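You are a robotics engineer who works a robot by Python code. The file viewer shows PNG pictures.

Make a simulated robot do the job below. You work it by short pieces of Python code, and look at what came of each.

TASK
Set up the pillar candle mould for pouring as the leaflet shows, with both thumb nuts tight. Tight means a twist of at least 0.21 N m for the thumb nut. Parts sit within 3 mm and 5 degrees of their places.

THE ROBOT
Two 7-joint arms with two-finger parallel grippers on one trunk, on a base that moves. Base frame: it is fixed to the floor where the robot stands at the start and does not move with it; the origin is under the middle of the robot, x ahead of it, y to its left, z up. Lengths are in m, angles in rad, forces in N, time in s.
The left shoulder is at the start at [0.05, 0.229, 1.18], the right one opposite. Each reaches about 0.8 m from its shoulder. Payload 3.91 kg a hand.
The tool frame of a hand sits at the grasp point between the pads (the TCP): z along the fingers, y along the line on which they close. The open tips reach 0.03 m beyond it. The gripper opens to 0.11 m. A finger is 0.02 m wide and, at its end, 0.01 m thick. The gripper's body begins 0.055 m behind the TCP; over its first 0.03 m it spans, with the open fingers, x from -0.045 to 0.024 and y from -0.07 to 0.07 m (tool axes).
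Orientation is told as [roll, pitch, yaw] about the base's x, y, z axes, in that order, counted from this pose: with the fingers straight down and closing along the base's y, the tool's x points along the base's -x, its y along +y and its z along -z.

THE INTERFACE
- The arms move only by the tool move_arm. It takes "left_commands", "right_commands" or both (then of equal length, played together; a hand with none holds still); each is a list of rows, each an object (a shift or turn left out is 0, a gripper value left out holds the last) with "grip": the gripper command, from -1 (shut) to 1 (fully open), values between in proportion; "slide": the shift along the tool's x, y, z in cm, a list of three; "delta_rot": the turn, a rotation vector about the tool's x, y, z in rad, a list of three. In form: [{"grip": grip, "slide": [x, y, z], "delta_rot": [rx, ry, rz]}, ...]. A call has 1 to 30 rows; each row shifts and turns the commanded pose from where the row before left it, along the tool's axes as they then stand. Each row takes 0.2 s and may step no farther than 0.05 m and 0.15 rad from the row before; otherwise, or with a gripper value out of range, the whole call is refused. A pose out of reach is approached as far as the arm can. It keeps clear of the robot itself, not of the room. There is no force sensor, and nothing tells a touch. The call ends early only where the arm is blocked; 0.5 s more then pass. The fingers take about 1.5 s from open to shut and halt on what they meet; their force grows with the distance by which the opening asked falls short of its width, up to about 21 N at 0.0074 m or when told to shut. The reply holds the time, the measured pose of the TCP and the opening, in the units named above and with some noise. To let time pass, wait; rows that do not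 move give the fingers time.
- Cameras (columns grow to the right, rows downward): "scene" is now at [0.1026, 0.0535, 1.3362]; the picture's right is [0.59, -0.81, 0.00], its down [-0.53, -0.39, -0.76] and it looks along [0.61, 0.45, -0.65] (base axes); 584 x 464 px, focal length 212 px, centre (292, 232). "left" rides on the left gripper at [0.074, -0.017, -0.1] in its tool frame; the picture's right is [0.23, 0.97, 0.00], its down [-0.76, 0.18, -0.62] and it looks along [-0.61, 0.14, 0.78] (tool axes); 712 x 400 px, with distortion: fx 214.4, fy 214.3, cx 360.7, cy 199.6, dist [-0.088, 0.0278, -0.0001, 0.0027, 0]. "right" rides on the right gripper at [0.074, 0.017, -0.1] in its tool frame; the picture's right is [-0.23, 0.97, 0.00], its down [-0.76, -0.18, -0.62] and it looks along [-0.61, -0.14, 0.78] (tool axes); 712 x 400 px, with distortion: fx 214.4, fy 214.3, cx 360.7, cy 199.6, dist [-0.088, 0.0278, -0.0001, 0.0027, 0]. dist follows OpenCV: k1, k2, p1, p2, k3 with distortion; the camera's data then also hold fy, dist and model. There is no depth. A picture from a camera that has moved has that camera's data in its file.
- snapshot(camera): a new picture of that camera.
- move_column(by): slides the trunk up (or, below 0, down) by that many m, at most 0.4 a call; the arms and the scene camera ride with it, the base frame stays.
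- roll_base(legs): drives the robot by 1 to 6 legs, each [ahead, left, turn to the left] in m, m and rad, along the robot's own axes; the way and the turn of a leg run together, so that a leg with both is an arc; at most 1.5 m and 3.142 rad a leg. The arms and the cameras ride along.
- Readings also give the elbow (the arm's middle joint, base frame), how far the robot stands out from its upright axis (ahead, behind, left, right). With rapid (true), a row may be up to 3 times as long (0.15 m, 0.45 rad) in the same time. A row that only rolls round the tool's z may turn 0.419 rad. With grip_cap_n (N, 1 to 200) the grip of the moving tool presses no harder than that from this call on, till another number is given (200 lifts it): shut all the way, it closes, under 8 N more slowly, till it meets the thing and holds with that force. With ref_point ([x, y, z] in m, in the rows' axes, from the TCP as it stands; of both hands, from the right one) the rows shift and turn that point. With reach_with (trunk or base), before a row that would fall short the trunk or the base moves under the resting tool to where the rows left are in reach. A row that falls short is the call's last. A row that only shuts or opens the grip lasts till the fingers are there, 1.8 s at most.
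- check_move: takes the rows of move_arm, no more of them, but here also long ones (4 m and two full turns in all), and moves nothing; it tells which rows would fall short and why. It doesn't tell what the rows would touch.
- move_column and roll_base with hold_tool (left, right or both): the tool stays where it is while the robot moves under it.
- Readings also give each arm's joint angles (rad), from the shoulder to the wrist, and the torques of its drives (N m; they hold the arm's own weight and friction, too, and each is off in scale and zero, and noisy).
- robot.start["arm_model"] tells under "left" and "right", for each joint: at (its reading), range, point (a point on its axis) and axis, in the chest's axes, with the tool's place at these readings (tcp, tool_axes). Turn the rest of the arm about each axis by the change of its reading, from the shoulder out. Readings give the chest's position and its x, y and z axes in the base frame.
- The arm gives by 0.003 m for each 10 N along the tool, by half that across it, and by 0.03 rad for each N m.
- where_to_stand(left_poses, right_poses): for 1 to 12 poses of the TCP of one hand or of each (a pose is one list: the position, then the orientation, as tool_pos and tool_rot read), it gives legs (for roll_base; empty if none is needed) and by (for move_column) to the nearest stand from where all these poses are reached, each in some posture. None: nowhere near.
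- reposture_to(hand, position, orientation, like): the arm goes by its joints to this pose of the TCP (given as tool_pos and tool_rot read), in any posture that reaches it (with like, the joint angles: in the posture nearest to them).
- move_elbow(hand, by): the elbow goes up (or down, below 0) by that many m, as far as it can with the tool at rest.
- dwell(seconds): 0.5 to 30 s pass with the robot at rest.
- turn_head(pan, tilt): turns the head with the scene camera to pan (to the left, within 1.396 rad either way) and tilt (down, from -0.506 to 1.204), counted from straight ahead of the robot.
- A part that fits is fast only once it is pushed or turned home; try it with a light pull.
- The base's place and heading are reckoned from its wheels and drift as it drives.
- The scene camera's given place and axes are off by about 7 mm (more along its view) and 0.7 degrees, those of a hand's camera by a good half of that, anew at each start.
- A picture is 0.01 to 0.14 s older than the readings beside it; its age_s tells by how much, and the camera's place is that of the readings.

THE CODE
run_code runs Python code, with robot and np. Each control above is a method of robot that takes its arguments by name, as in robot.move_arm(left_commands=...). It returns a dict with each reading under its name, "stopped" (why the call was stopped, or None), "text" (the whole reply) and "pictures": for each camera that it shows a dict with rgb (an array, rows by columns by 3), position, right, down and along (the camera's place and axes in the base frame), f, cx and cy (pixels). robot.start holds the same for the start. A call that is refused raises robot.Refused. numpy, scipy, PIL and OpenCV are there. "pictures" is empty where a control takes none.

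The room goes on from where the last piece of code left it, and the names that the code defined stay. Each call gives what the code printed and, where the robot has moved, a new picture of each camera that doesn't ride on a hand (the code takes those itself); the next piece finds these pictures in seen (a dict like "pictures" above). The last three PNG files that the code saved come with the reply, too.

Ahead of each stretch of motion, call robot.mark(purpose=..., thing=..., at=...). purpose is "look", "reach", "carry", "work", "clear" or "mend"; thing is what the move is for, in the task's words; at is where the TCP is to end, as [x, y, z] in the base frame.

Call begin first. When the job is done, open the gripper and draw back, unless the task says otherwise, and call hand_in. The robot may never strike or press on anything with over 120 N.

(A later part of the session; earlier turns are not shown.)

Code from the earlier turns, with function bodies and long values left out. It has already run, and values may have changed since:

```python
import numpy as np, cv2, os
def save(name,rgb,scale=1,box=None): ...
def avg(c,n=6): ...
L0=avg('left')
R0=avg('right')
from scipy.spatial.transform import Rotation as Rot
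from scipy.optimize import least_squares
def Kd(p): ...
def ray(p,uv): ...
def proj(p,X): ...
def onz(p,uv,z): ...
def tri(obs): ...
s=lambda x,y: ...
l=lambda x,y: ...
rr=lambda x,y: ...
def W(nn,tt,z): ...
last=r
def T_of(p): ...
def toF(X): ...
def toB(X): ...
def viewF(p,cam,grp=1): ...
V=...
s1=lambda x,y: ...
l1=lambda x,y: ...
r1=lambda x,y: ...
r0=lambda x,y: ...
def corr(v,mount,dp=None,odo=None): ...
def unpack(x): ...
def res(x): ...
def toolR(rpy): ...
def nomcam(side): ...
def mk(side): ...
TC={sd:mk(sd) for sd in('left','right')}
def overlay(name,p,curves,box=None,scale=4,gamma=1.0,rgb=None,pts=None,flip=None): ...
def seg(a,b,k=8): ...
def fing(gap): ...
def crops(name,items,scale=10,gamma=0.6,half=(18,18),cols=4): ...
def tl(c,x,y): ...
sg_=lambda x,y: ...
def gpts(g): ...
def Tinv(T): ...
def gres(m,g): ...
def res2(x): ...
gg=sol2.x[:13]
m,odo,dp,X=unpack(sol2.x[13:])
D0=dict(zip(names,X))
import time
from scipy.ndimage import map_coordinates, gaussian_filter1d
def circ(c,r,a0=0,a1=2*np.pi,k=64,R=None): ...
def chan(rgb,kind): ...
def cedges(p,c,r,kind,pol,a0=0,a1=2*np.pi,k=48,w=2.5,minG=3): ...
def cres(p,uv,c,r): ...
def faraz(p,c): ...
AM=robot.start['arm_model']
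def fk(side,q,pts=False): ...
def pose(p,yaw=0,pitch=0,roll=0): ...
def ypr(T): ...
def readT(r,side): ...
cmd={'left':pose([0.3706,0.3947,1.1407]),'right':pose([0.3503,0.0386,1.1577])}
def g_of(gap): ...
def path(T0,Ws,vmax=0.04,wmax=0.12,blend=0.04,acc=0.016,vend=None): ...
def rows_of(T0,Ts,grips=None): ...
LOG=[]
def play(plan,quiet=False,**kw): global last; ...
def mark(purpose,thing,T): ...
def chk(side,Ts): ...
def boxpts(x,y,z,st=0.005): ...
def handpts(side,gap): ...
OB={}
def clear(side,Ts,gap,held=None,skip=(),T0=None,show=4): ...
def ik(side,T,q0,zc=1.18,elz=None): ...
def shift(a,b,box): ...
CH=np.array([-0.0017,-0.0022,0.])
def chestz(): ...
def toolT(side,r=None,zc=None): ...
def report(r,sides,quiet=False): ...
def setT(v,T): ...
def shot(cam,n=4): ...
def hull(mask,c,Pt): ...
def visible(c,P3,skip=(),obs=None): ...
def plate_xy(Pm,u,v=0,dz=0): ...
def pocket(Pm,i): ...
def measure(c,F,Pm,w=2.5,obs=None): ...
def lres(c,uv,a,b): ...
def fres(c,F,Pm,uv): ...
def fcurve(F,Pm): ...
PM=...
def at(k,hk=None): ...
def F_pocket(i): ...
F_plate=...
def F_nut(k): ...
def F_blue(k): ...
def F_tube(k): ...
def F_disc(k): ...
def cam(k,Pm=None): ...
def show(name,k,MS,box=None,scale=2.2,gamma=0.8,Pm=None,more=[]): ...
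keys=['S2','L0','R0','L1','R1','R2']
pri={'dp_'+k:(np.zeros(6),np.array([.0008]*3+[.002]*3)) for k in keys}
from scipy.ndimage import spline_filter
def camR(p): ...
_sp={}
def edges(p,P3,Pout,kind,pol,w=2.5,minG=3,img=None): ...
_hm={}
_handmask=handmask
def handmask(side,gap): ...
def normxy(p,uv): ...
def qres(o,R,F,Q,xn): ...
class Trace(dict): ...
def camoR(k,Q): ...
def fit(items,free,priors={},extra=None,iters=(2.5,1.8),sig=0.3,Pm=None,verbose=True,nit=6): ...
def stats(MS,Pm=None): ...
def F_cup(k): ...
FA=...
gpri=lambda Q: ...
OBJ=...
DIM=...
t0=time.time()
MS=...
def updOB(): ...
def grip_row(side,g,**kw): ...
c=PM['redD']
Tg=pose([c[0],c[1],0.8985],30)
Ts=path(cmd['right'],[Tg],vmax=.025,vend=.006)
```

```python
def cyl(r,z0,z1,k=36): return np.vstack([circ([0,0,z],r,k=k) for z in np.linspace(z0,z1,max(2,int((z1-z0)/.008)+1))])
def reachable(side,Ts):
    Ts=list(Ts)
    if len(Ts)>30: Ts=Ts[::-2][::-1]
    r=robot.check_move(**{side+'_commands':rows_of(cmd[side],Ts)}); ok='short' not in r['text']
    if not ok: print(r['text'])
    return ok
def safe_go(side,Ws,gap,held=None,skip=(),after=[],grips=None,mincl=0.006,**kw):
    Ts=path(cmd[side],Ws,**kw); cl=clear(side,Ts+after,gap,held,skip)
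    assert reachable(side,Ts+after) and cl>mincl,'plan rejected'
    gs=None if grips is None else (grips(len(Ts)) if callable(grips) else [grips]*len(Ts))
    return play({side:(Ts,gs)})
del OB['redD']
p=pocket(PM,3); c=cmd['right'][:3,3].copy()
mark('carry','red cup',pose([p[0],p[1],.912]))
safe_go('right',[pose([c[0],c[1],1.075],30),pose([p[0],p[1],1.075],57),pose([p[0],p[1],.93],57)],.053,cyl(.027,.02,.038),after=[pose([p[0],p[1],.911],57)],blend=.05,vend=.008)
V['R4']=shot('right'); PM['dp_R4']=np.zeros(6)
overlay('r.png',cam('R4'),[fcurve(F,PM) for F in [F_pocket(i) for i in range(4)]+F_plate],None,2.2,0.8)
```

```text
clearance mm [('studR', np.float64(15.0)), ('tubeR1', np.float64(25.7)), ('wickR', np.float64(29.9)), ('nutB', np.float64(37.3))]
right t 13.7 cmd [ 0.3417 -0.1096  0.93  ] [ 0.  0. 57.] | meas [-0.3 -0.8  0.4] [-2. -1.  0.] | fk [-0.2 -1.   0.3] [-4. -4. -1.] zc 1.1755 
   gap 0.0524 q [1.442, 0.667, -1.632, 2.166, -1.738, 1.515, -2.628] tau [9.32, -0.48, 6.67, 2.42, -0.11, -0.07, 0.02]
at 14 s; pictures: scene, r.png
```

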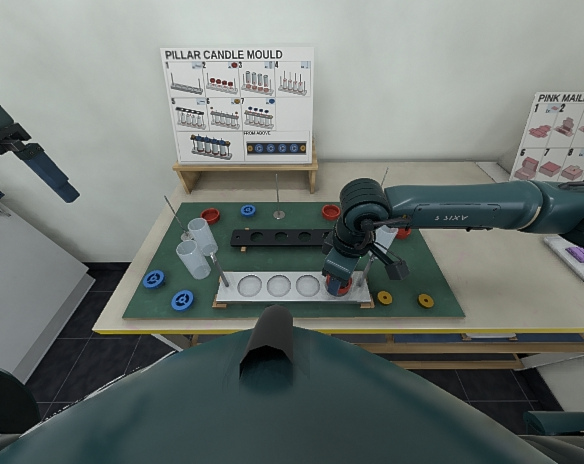

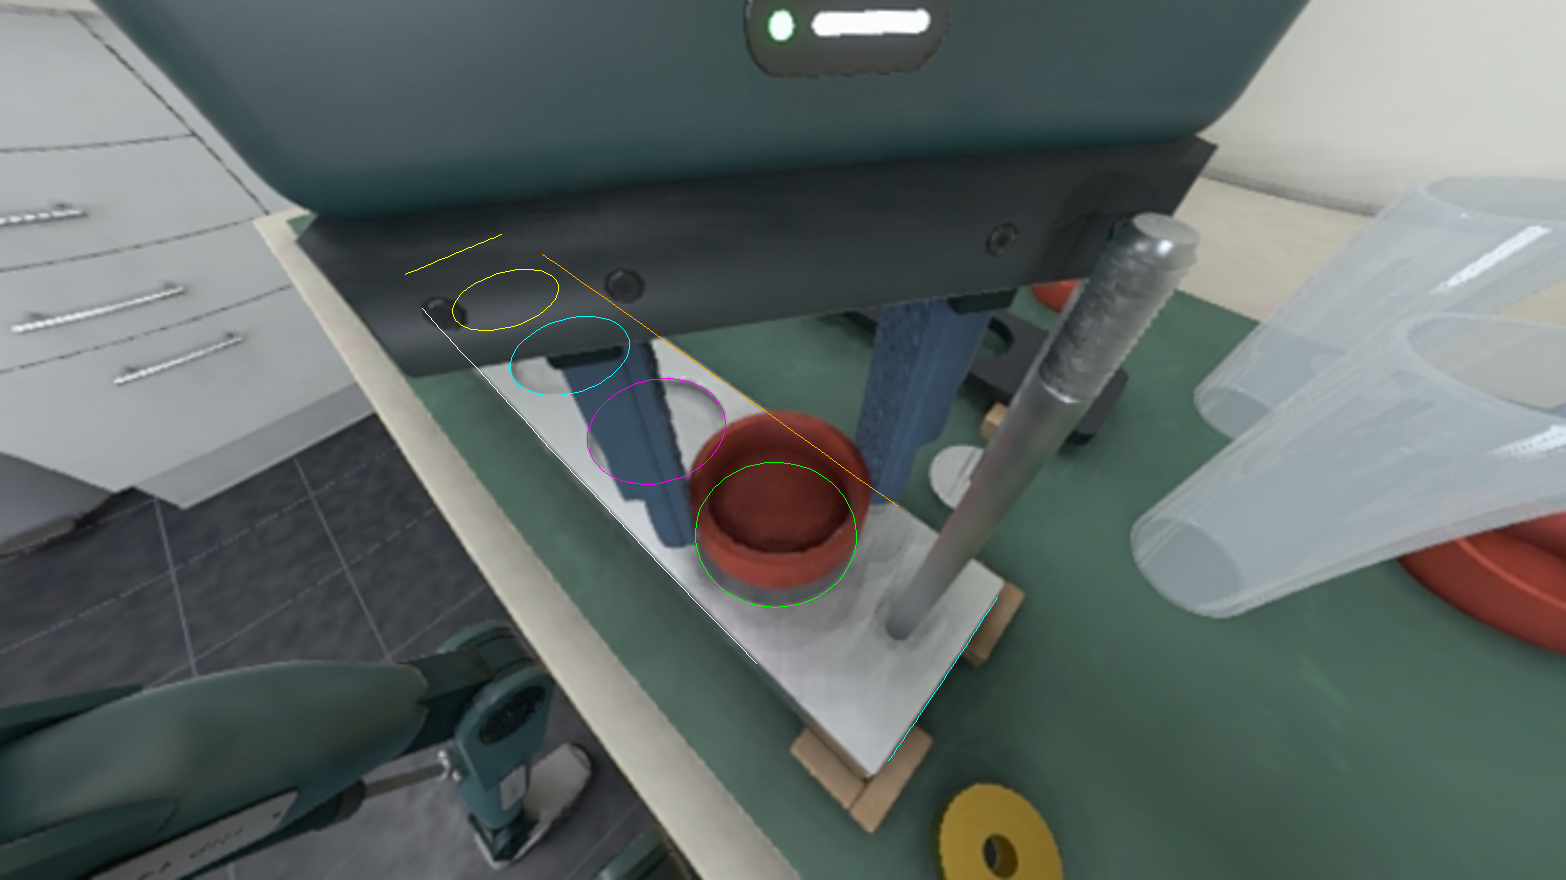

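```python
def addview(k,sd):
    V[k]=shot(sd); PM['dp_'+k]=np.zeros(6); pri['dp_'+k]=(np.zeros(6),np.array([.0008]*3+[.002]*3)); return k
for k in('R3','R4'): pri['dp_'+k]=(np.zeros(6),np.array([.0008]*3+[.002]*3))
PM['held']=np.array([*pocket(PM,3)[:2],.8609+.0315]); 
def F_heldcup(k='held'): return [('htop','c',lambda Q:(Q[k]+[0,0,Q['hcup'][0]],Q['rcup'][0]),'far','red',-1,(k,)),('hbot','c',lambda Q:(Q[k],Q['rcup'][2]),'near','red',-1,(k,)),('hin','c',lambda Q:(Q[k]+[0,0,Q['hcup'][0]],Q['rcup'][1]),'nearw','gray',1,(k,))]
def cur_feats():
    FA=[F_pocket(i) for i in range(4) if ('cup%d'%i) not in OB]+F_plate
    for k in OBJ:
        if k in OB: FA+={'red':F_cup,'nut':F_nut,'blu':F_blue,'tub':F_tube,'wic':F_disc}[k[:3]](k)
    return FA
V['R4']['OB']['held']=(*PM['held'][:2],.027,PM['held'][2],PM['held'][2]+.017)
V['R3']['OB'].pop('redD',None);V['R3']['OB']['redD']=(*PM['redD'],.027,.86,.879)
PM['redD3']=PM['redD'].copy()
F3=[(F[0],*F[1:6],('redD',)) for F in F_cup('redD3')]
ITEMS=[(k,FA) for k in keys]+[('R3',cur_feats()+F3),('R4',cur_feats()+F_heldcup())]
pri['held']=(PM['held'].copy(),np.array([.005,.005,.0005]))
def allfree(items): return ['dp_'+k for k,_ in items]+['m_scene','m_left','m_right','odo','gg']+DIM+OBJ
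MS=fit(ITEMS,allfree(ITEMS)+['redD3','held'],pri,extra=[gpri],verbose=False)
for f in ['dp_R2','dp_R3','dp_R4','m_right','held','redD','redD3']+DIM: print(f,(PM[f]*1e3).round(2))
print('offset pocket-held mm',(pocket(PM,3)-PM['held'])*1e3)
stats([x for x in MS if x[0] in('R3','R4')])
show('r.png','R4',MS,(220,140,480,390),5.5,0.7)
```

```text
dp_R2 [-0.34 -0.17  0.08 -0.92 -0.94 -0.73]
dp_R3 [ 0.    0.23 -0.08  0.33 -1.15  1.3 ]
dp_R4 [-0.22 -0.34 -0.02  0.27  0.33  0.56]
m_right [ 2.12 -3.1   3.7   1.52  2.43  3.36]
held [ 342.25 -110.55  892.36]
redD [ 388.08 -310.51]
redD3 [ 388.03 -310.37]
plate [341.2  -10.77   5.18]
zplate [880.15]
pitch [65.85]
rp [27.61]
pw [35.99]
pl [167.69]
zmat [861.33]
rcup [27.25 23.39 26.57]
hcup [16.77]
rnut [14.96]
hnut [13.95]
rblue [22.33]
hblue [15.15]
rtube [21.77]
htube [98.48]
rdisc [18.2]
hdisc [1.48]
offset pocket-held mm [ -0.5371   1.0148 -12.2059]
[('R3', 'p3', 3, -0.21, 0.21), ('R3', 'p4', 42, -0.02, 0.13), ('R3', 'edgeB', 23, -0.05, 0.1), ('R3', 'edgeF', 3, 0.06, 0.06), ('R3', 'edgeR', 16, 0.05, 0.1), ('R3', 'nutA', 48, -0.03, 0.12), ('R3', 'nutB', 60, -0.01, 0.17), ('R3', 'wickL', 5, 0.42, 0.42), ('R3', 'tubeL2b', 4, 0.14, 0.14), ('R3', 'tubeR1b', 4, 0.05, 0.15), ('R3', 'redD3top', 35, -0.0, 0.06), ('R3', 'redD3bot', 29, 0.09, 0.14), ('R3', 'redD3in', 40, -0.13, 0.58), ('R4', 'p2', 8, 0.02, 0.1), ('R4', 'p3', 14, -0.13, 0.15), ('R4', 'p4', 20, -0.12, 0.2), ('R4', 'edgeB', 9, 0.05, 0.05), ('R4', 'edgeF', 32, 0.04, 0.1), ('R4', 'edgeR', 16, 0.03, 0.11), ('R4', 'redCbot', 8, -0.07, 0.13), ('R4', 'redCin', 5, 0.05, 0.05), ('R4', 'nutA', 29, -0.11, 0.16), ('R4', 'wickR', 17, -0.0, 0.1), ('R4', 'tubeR1b', 16, 0.11, 0.17), ('R4', 'tubeR2b', 7, 0.03, 0.08), ('R4', 'htop', 35, -0.05, 0.1), ('R4', 'hbot', 29, 0.09, 0.19), ('R4', 'hin',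 32, -0.29, 0.44)]
at 14 s; pictures: r.png
```

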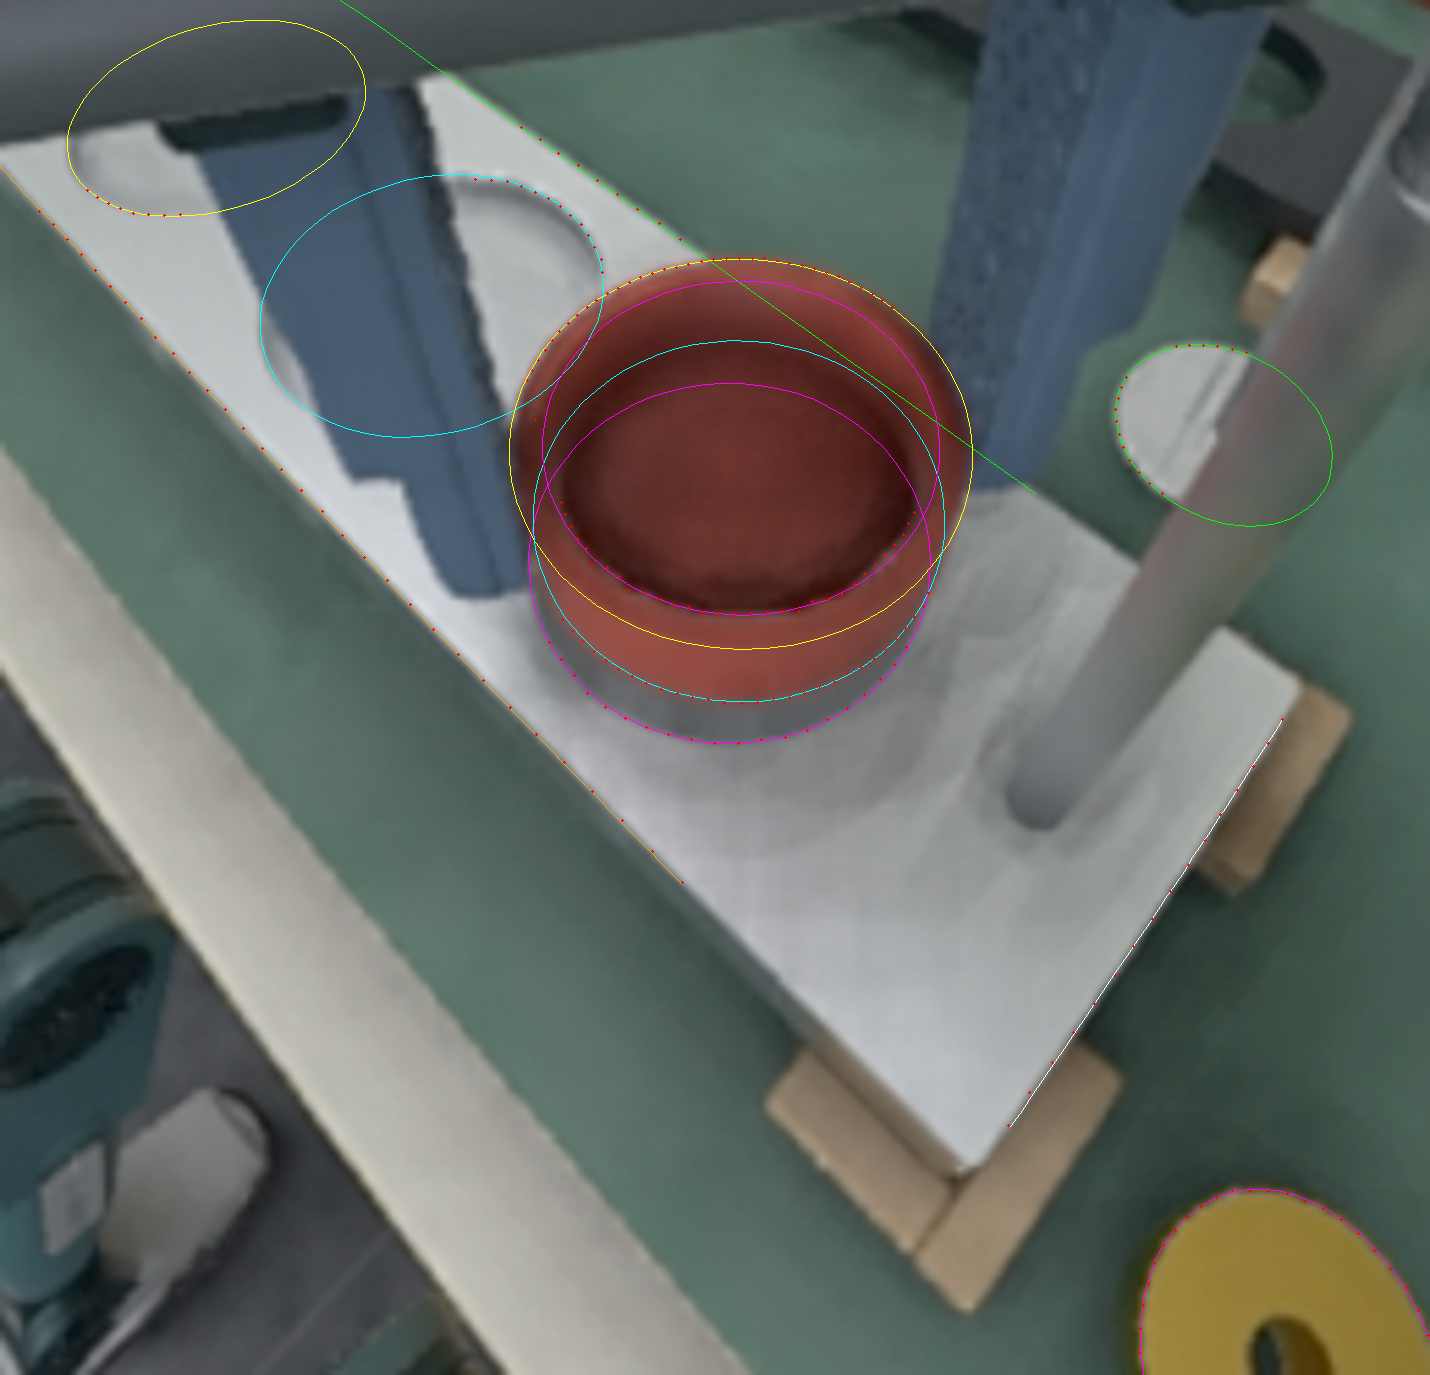

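```python
PM['dp']=np.array([.005])
Fb=[('pb%d'%i,'c',(lambda i:lambda Q:(pocket(Q,i)-[0,0,Q['dp'][0]],Q['rp'][0]))(i),'far','gray',-1,()) for i in(1,2,3)]
MSb=fit([('R2',Fb),('R3',Fb)],['dp'],iters=(3,2))
off=pocket(PM,3)-PM['held']; dpk=PM['dp'][0]
assert 0.003<dpk<0.007
T1=cmd['right'].copy(); T1[:3,3]+=[-.0006,.0007,-.007]; T2=T1.copy(); T2[2,3]=cmd['right'][2,3]+off[2]-dpk-0.0003
play({'right':(path(cmd['right'],[T1,T2],vmax=.005,acc=.005,vend=.003,blend=.002),None)})
addview('R5','right')
PM['held']=pocket(PM,3)-[0,0,dpk]; V['R5']['OB']['held']=(*PM['held'][:2],.027,PM['held'][2],PM['held'][2]+.017)
Fh=[F for F in F_heldcup() if F[0]!='hbot']
MS=fit([('R5',[F for F in cur_feats() if F[0]!='p4']+Fh)],['dp_R5','held'],{'dp_R5':pri['dp_R5']})
print('offset',(pocket(PM,3)-PM['held'])*1e3)
show('r.png','R5',MS,(220,140,480,390),5.5,0.7)
```

```text
dp [5.6] +- [0.05]
right t 14.9 cmd [ 0.3411 -0.1089  0.9119] [ 0.  0. 57.] | meas [ 0.1 -0.3  1.2] [-2. -2.  0.] | fk [-0.7 -0.7  0.8] [-5. -3.  0.] zc 1.1755 
   gap 0.0524 q [1.408, 0.66, -1.658, 2.154, -1.785, 1.491, -2.628] tau [8.51, -0.26, 6.49, 2.21, 0.04, -0.18, -0.03]
dp_R5 [-0.08 -0.23  0.11 -0.33 -1.02 -0.6 ] +- [0.11 0.16 0.2  0.87 1.02 0.52]
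held [ 341.9  -109.17  874.25] +- [0.17 0.22 0.36]
offset [-0.1843 -0.3646  5.9047]
at 15 s; pictures: scene, r.png
```

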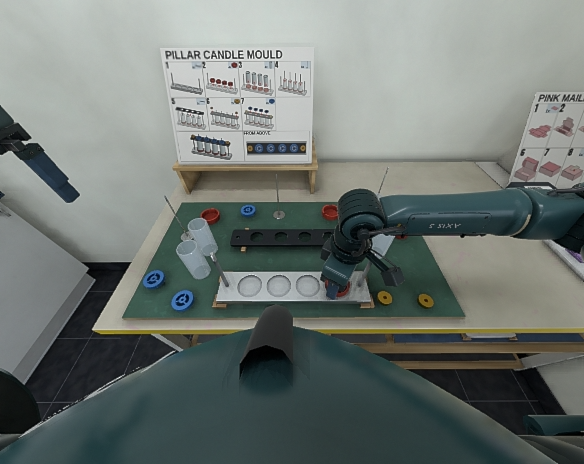

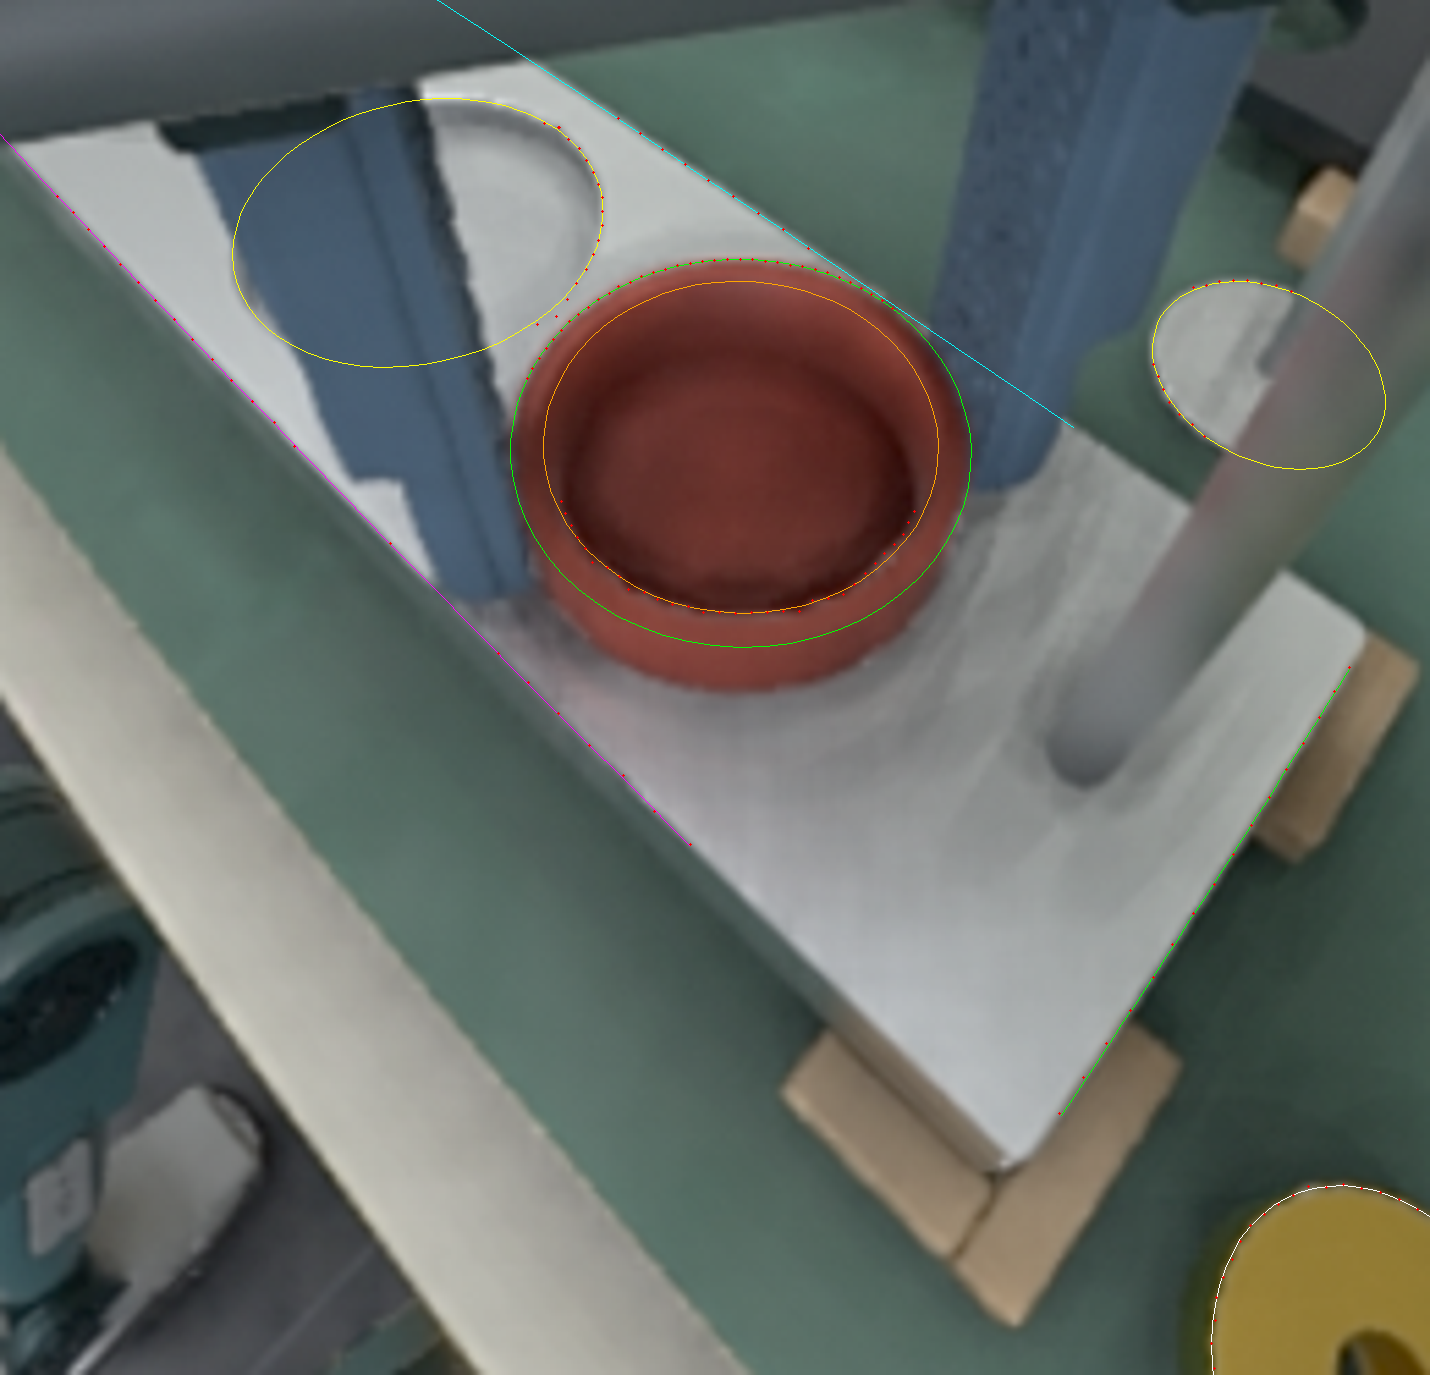

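```python
OB['cup3']=(*pocket(PM,3)[:2],.027,.874,.892)
def release(side,gap,thing,up):
    T=cmd[side].copy();T[2,3]=up; mark('clear',thing,T); grip_row(side,g_of(gap),quiet=True)
def above(side,z): T=cmd[side].copy();T[2,3]=z;return T
release('right',.072,'red cup',1.07)
c=PM['redC']; Tg=pose([c[0],c[1],.8995],-20)
mark('reach','red cup',Tg)
safe_go('right',[above('right',1.075),pose([c[0],c[1],1.075],-20),Tg],.072,skip=['redC','cup3'],blend=.05,vend=.006)
addview('R6','right')
MS=fit([('R6',cur_feats())],['dp_R6','redC'],{'dp_R6':pri['dp_R6'],'redC':(PM['redC'].copy(),.002)})
show('r.png','R6',MS)
```

```text
clearance mm [('tubeR2', np.float64(13.7)), ('studR', np.float64(15.3)), ('tubeR1', np.float64(22.7)), ('wickR', np.float64(30.8))]
right t 20.4 cmd [ 0.52   -0.3144  0.8995] [  0.   0. -20.] | meas [ 0.7 -0.4  0.8] [1. 2. 2.] | fk [-0.8 -0.6 -0.1] [-0.  4.  3.] zc 1.1737 
   gap 0.0725 q [1.408, 0.876, -1.592, 1.433, -1.653, 1.415, -2.231] tau [11.98, 0.7, 7.34, 2.03, -0.04, 0.0, 0.05]
dp_R6 [ 0.14  0.99 -0.17  2.98 -1.84 -4.25] +- [0.21 0.17 0.13 0.92 1.47 0.5 ]
redC [ 519.01 -314.02] +- [0.11 0.1 ]
at 20 s; pictures: scene, r.png
```

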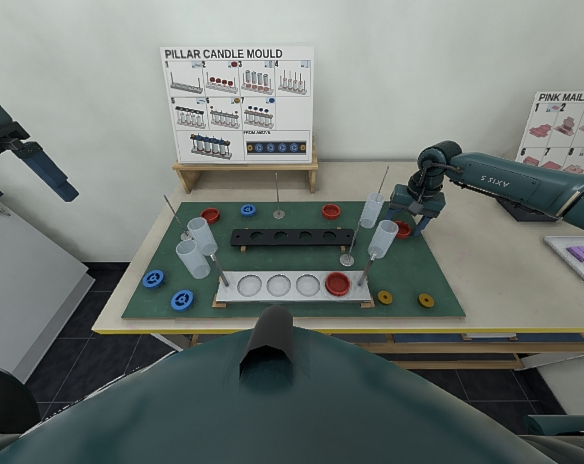

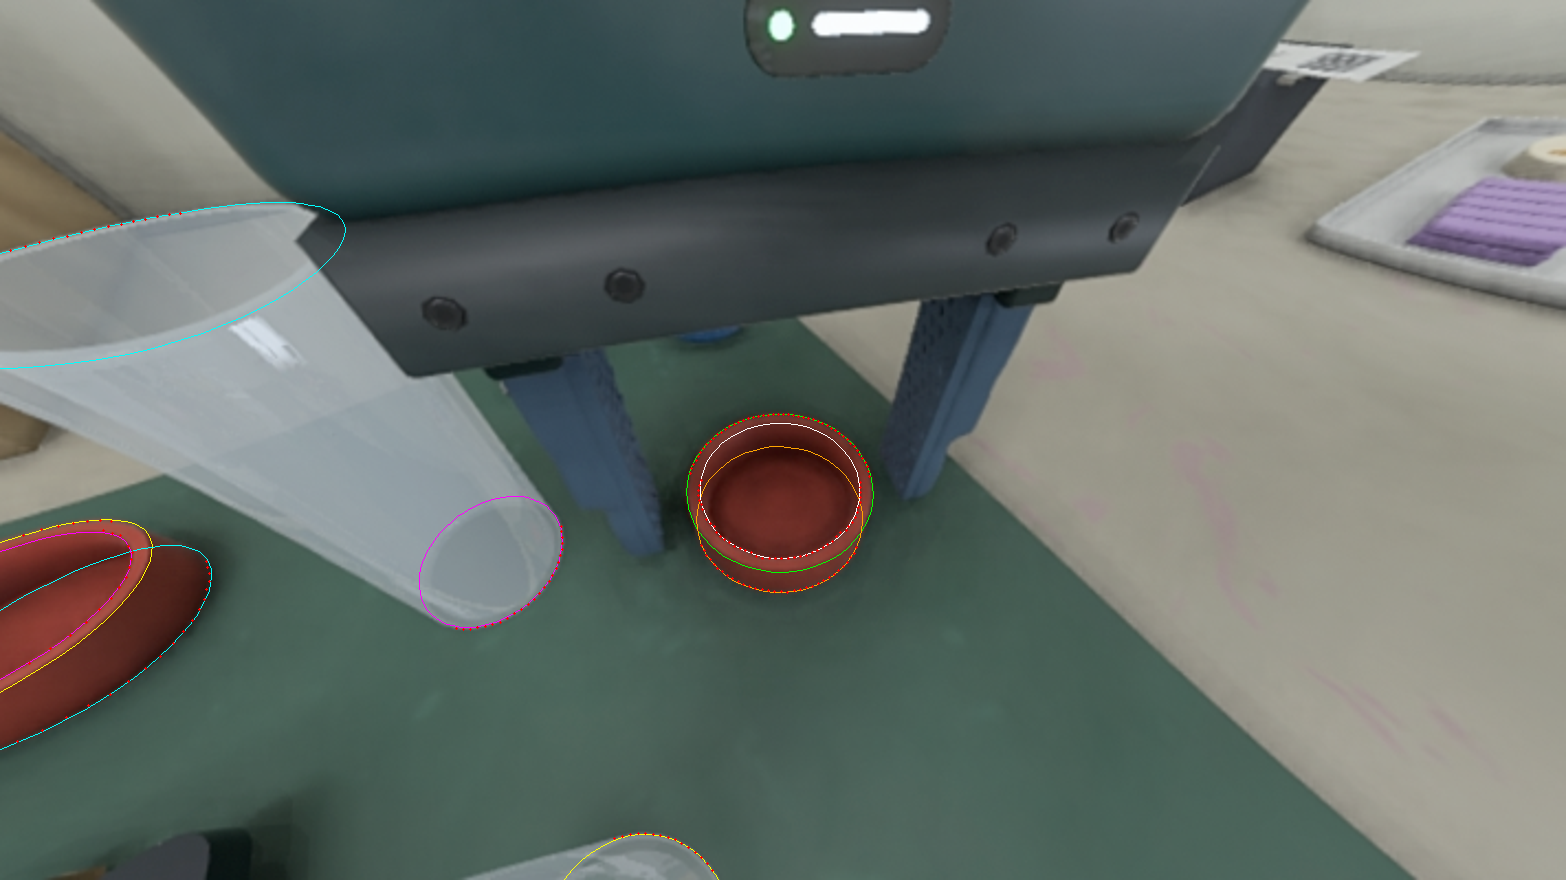

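```python
ITEMS.append(('R6',cur_feats()))
nv=[6]
def newview(sd):
    nv[0]+=1; return addview(sd[0].upper()+str(nv[0]),sd)
def cup_hover(side,name,i,yaw,zc=1.075,via=[]):
    r=grip_row(side,-1); assert 0.05<r[side+'_finger_gap']<0.055
    dz=toolT(side)[2,3]-PM['zmat'][0]; del OB[name]; p=pocket(PM,i); T0=cmd[side].copy()
    mark('carry','red cup',pose([p[0],p[1],.912]))
    safe_go(side,[above(side,zc)]+via+[pose([p[0],p[1],zc],yaw),pose([p[0],p[1],p[2]+dz+.011],yaw)],.053,cyl(.027,.02,.038),after=[pose([p[0],p[1],.912],yaw)],blend=.05,vend=.008)
    return cup_meas(side,i,dz)
def cup_meas(side,i,dz,inp=False):
    k=newview(side); T=V[k]['Tfk']; PM['held']=T[:3,3]-[0,0,dz]; V[k]['OB']['held']=(*PM['held'][:2],.027,PM['held'][2],PM['held'][2]+.017)
    Fs=cur_feats()+F_heldcup()
    if inp: Fs=[F for F in Fs if F[0] not in('hbot','p%d'%(i+1))]
    MS=fit([(k,Fs)],['dp_'+k,'held'],{'dp_'+k:pri['dp_'+k],'held':(PM['held'].copy(),np.array([.005,.005,.0007]))},iters=(3.5,2))
    if not inp: ITEMS.append((k,cur_feats()))
    off=pocket(PM,i)-PM['held']; print('offset mm',off*1e3); show('r.png',k,MS,(170,120,540,390),4,0.7); return off,dz
off,dz=cup_hover('right','redC',2,55)
```

```text
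right t 21.5 cmd [ 0.52   -0.3144  0.8995] [  0.   0. -20.] | meas [ 0.8 -0.4  1. ] [1. 2. 2.] | fk [-0.3 -0.3  0.5] [2. 1. 1.] zc 1.1737 
   gap 0.0523 q [1.408, 0.876, -1.59, 1.433, -1.653, 1.414, -2.229] tau [11.54, 0.16, 7.22, 1.76, -0.01, -0.01, 0.02]
clearance mm [('cup3', np.float64(12.0)), ('tubeR2', np.float64(13.7)), ('tubeR1', np.float64(27.9)), ('wickR', np.float64(28.0))]
right t 26.1 cmd [ 0.3414 -0.0437  0.9299] [ 0.  0. 55.] | meas [-0.5  0.5 -0.5] [-5. -2. -2.] | fk [-0.2  0.3 -0.9] [-4. -1. -0.] zc 1.1815 
   gap 0.0523 q [1.431, 0.431, -1.642, 2.039, -1.744, 1.517, -2.484] tau [10.22, -1.41, 7.04, 2.17, -0.01, -0.02, 0.05]
dp_R7 [-0.05 -0.22  0.22 -1.56  0.46 -1.57] +- [0.08 0.18 0.12 0.74 0.47 0.42]
held [341.81 -44.12 889.65] +- [0.13 0.14 0.25]
offset mm [-0.4368  0.4311 -9.501 ]
at 26 s; pictures: scene, r.png
```

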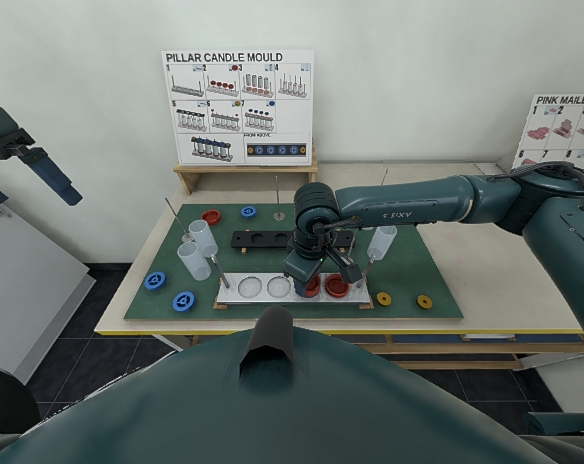

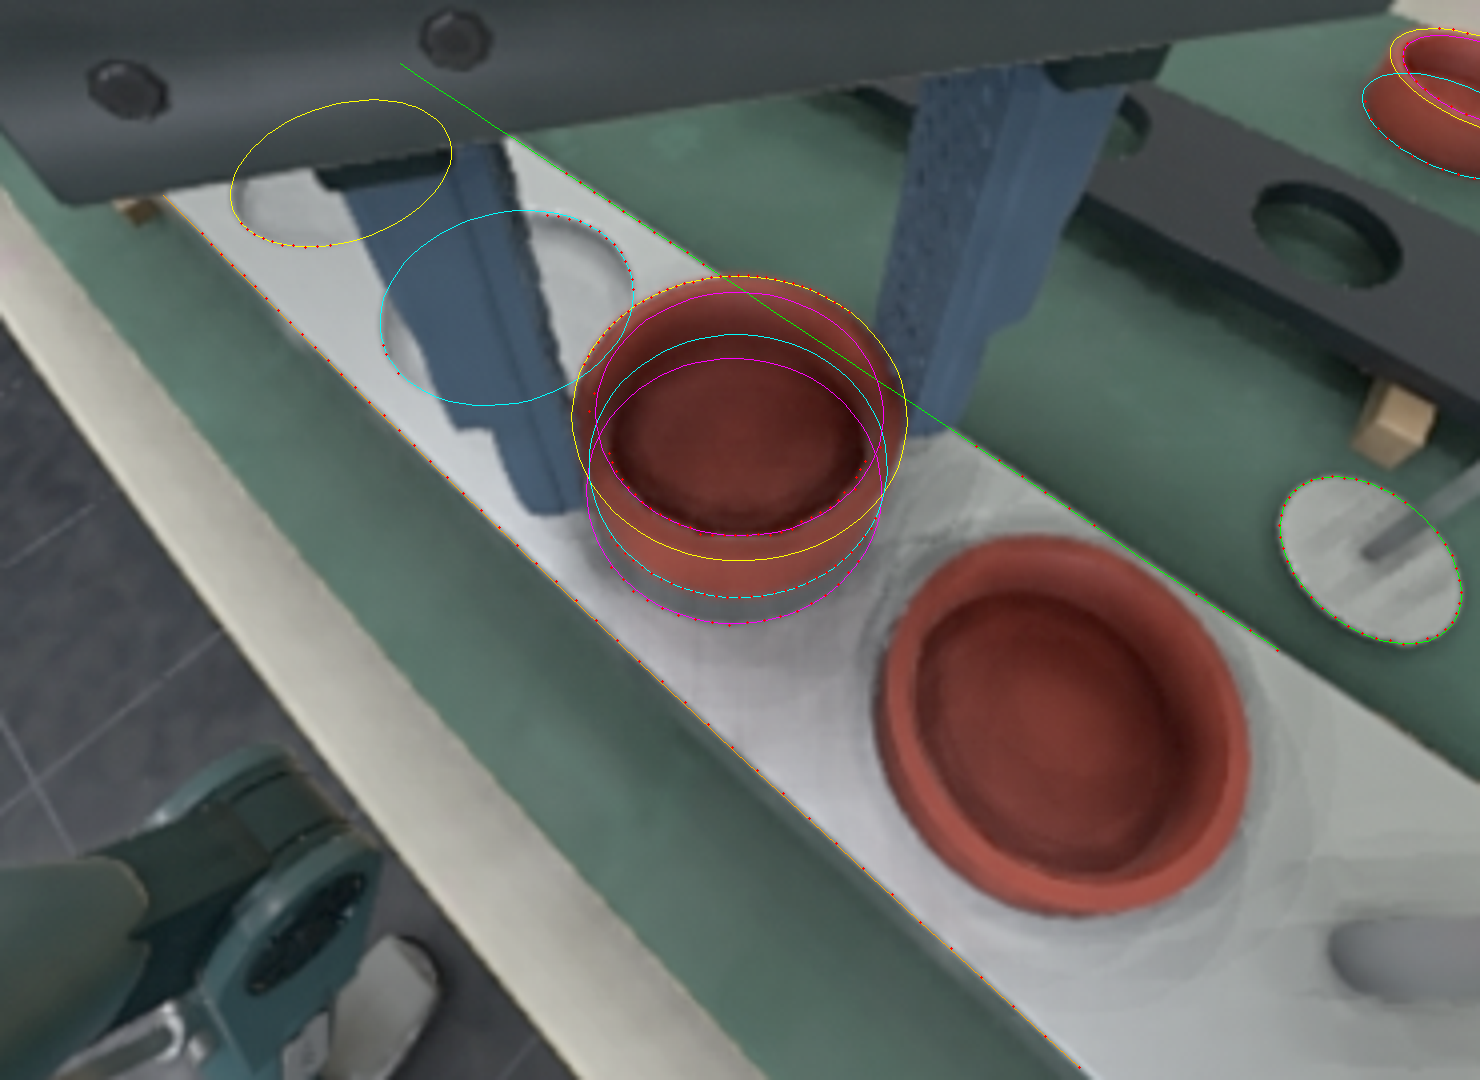

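```python
def cup_in(side,i,off,dz):
    T1=cmd[side].copy(); T1[:3,3]+=[off[0],off[1],off[2]+.004]; T2=T1.copy(); T2[2,3]=cmd[side][2,3]+off[2]-.006-0.0002
    play({side:(path(cmd[side],[T1,T2],vmax=.005,acc=.005,vend=.003,blend=.002),None)})
    return cup_meas(side,i,dz,True)
cup_in('right',2,off,dz)
```

```text
right t 27.2 cmd [ 0.3409 -0.0433  0.9142] [ 0.  0. 55.] | meas [-0.5 -1.  -0.1] [-5. -2. -2.] | fk [0.1 0.1 0.5] [-4. -1. -1.] zc 1.1815 
   gap 0.0523 q [1.407, 0.428, -1.665, 2.028, -1.778, 1.496, -2.485] tau [9.32, -1.41, 6.74, 2.51, -0.08, -0.15, 0.04]
dp_R8 [-0.14 -0.24 -0.14 -2.63  1.26 -0.76] +- [0.07 0.2  0.14 0.79 0.51 0.52]
held [341.52 -43.89 874.83] +- [0.17 0.24 0.33]
offset mm [-0.1421  0.1973  5.324 ]
at 27 s; pictures: scene, r.png
```

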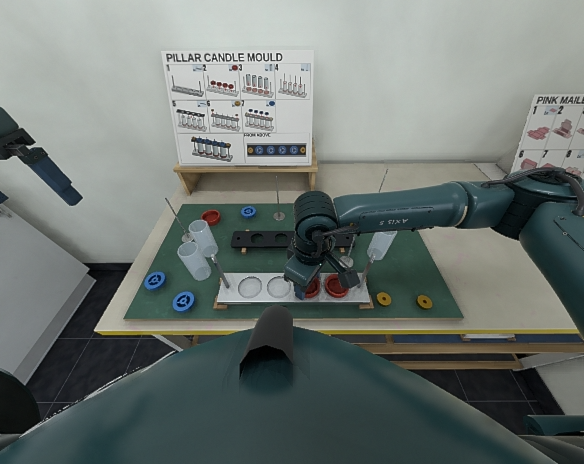

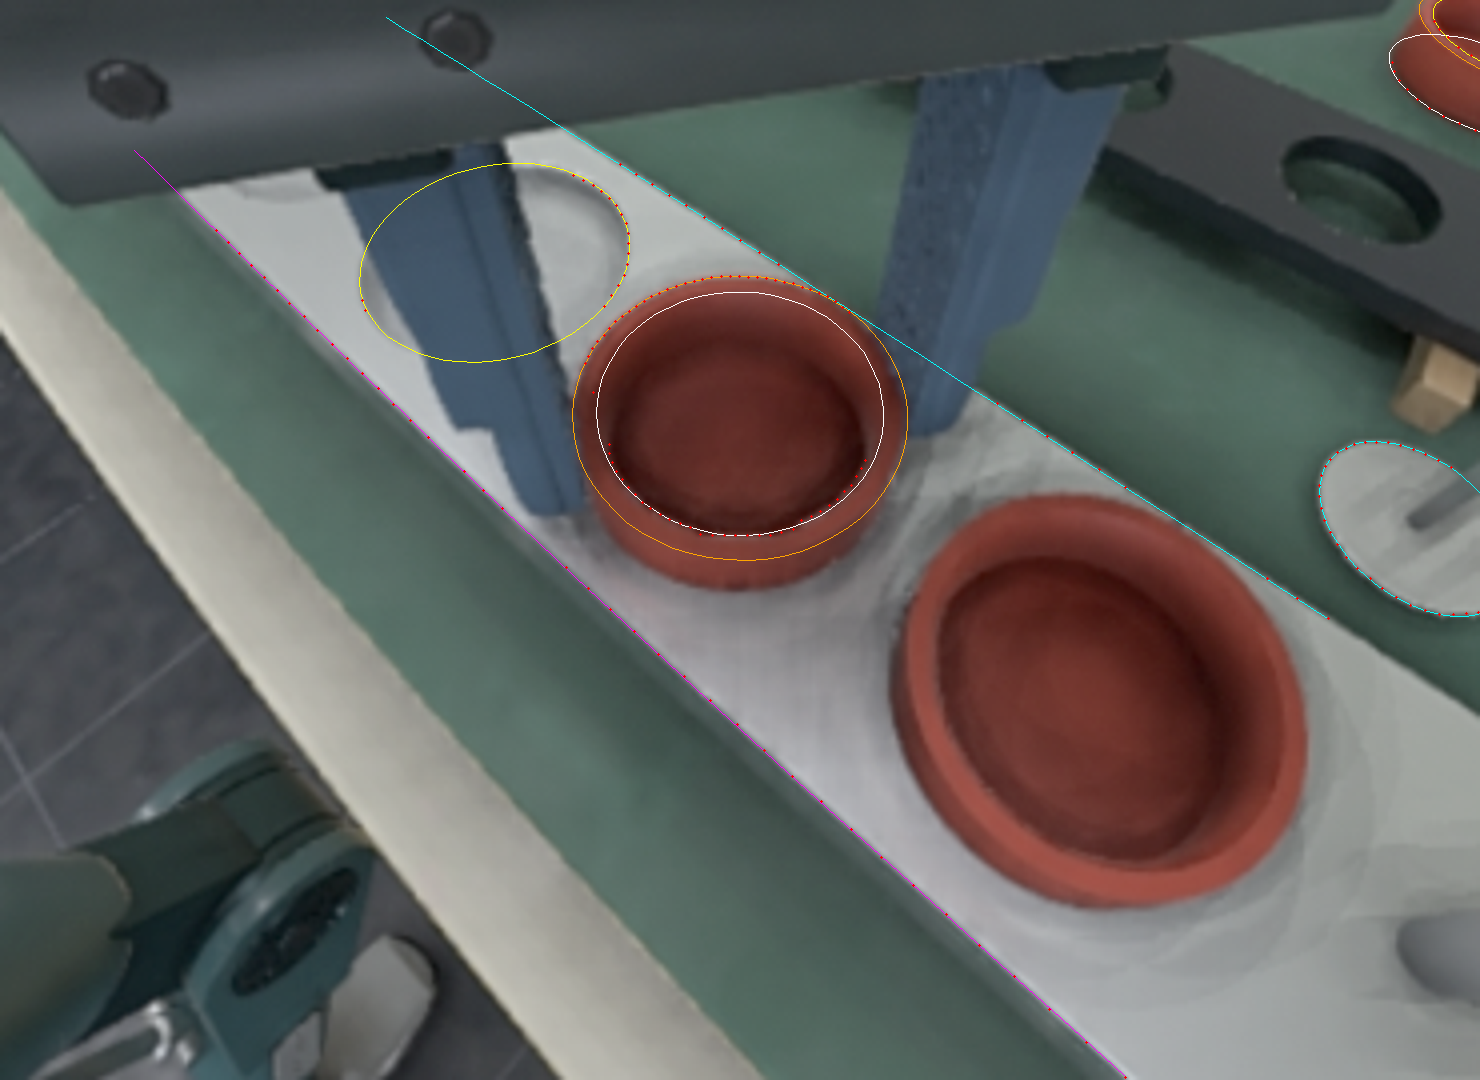

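```python
OB['cup2']=(*pocket(PM,2)[:2],.027,.874,.892)
release('right',.072,'red cup',1.03)
c=PM['redB']; Tg=pose([c[0],c[1],.8995],10)
mark('reach','red cup',Tg)
safe_go('right',[above('right',1.05),pose([c[0],c[1],1.03],10),Tg],.072,skip=['redB','cup2'],blend=.06,vend=.006)
k=newview('right')
MS=fit([(k,cur_feats())],['dp_'+k,'redB'],{'dp_'+k:pri['dp_'+k],'redB':(PM['redB'].copy(),.002)}); ITEMS.append((k,cur_feats()))
show('r0.png',k,MS)
assert np.linalg.norm(PM['redB']-c)<.003
off,dz=cup_hover('right','redB',1,55,zc=1.0)
```

```text
clearance mm [('cup3', np.float64(15.9)), ('tubeR2', np.float64(29.7)), ('wickR', np.float64(40.9)), ('studR', np.float64(64.0))]
right t 31.7 cmd [ 0.5939 -0.1274  0.8995] [ 0.  0. 10.] | meas [-0.1 -0.7 -0.3] [-5. -2.  4.] | fk [ 0.  -0.8 -0.9] [-5. -0.  5.] zc 1.1829 
   gap 0.0723 q [1.403, 0.271, -1.578, 0.929, -1.674, 1.435, -2.655] tau [14.8, -1.19, 6.22, 1.75, 0.03, -0.07, -0.04]
dp_R9 [-0.27 -0.27  0.29  2.23  1.83  3.85] +- [0.22 0.26 0.16 0.91 1.61 0.59]
redB [ 593.04 -127.22] +- [0.1  0.15]
right t 32.8 cmd [ 0.5939 -0.1274  0.8995] [ 0.  0. 10.] | meas [ 0.1 -1.3 -0.1] [-3. -2. -3.] | fk [ 0.2 -0.9 -0.9] [-4. -2. -2.] zc 1.1829 
   gap 0.053 q [1.403, 0.272, -1.578, 0.93, -1.674, 1.433, -2.648] tau [14.55, -0.37, 6.03, 1.92, -0.03, -0.03, 0.02]
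clearance mm [('cup2', np.float64(12.0)), ('tubeR2', np.float64(29.7)), ('studL', np.float64(47.0)), ('wickR', np.float64(55.8))]
right t 36.0 cmd [0.341  0.0222 0.9285] [ 0.  0. 55.] | meas [ 0.5 -1.3 -0.3] [-1.  3. -2.] | fk [ 0.2 -1.3 -1. ] [-2.  6. -2.] zc 1.1806 
   gap 0.053 q [1.45, 0.216, -1.658, 1.878, -1.712, 1.501, -2.428] tau [10.23, -0.76, 7.35, 2.27, -0.06, -0.05, 0.05]
dp_R10 [-0.29 -0.3   0.46  0.31 -0.16 -1.07] +- [0.22 0.24 0.23 1.01 1.55 0.59]
held [341.22  20.22 889.43] +- [0.14 0.16 0.29]
offset mm [-0.1917  1.9384 -9.277 ]
at 36 s; pictures: scene, r0.png, r.png
```

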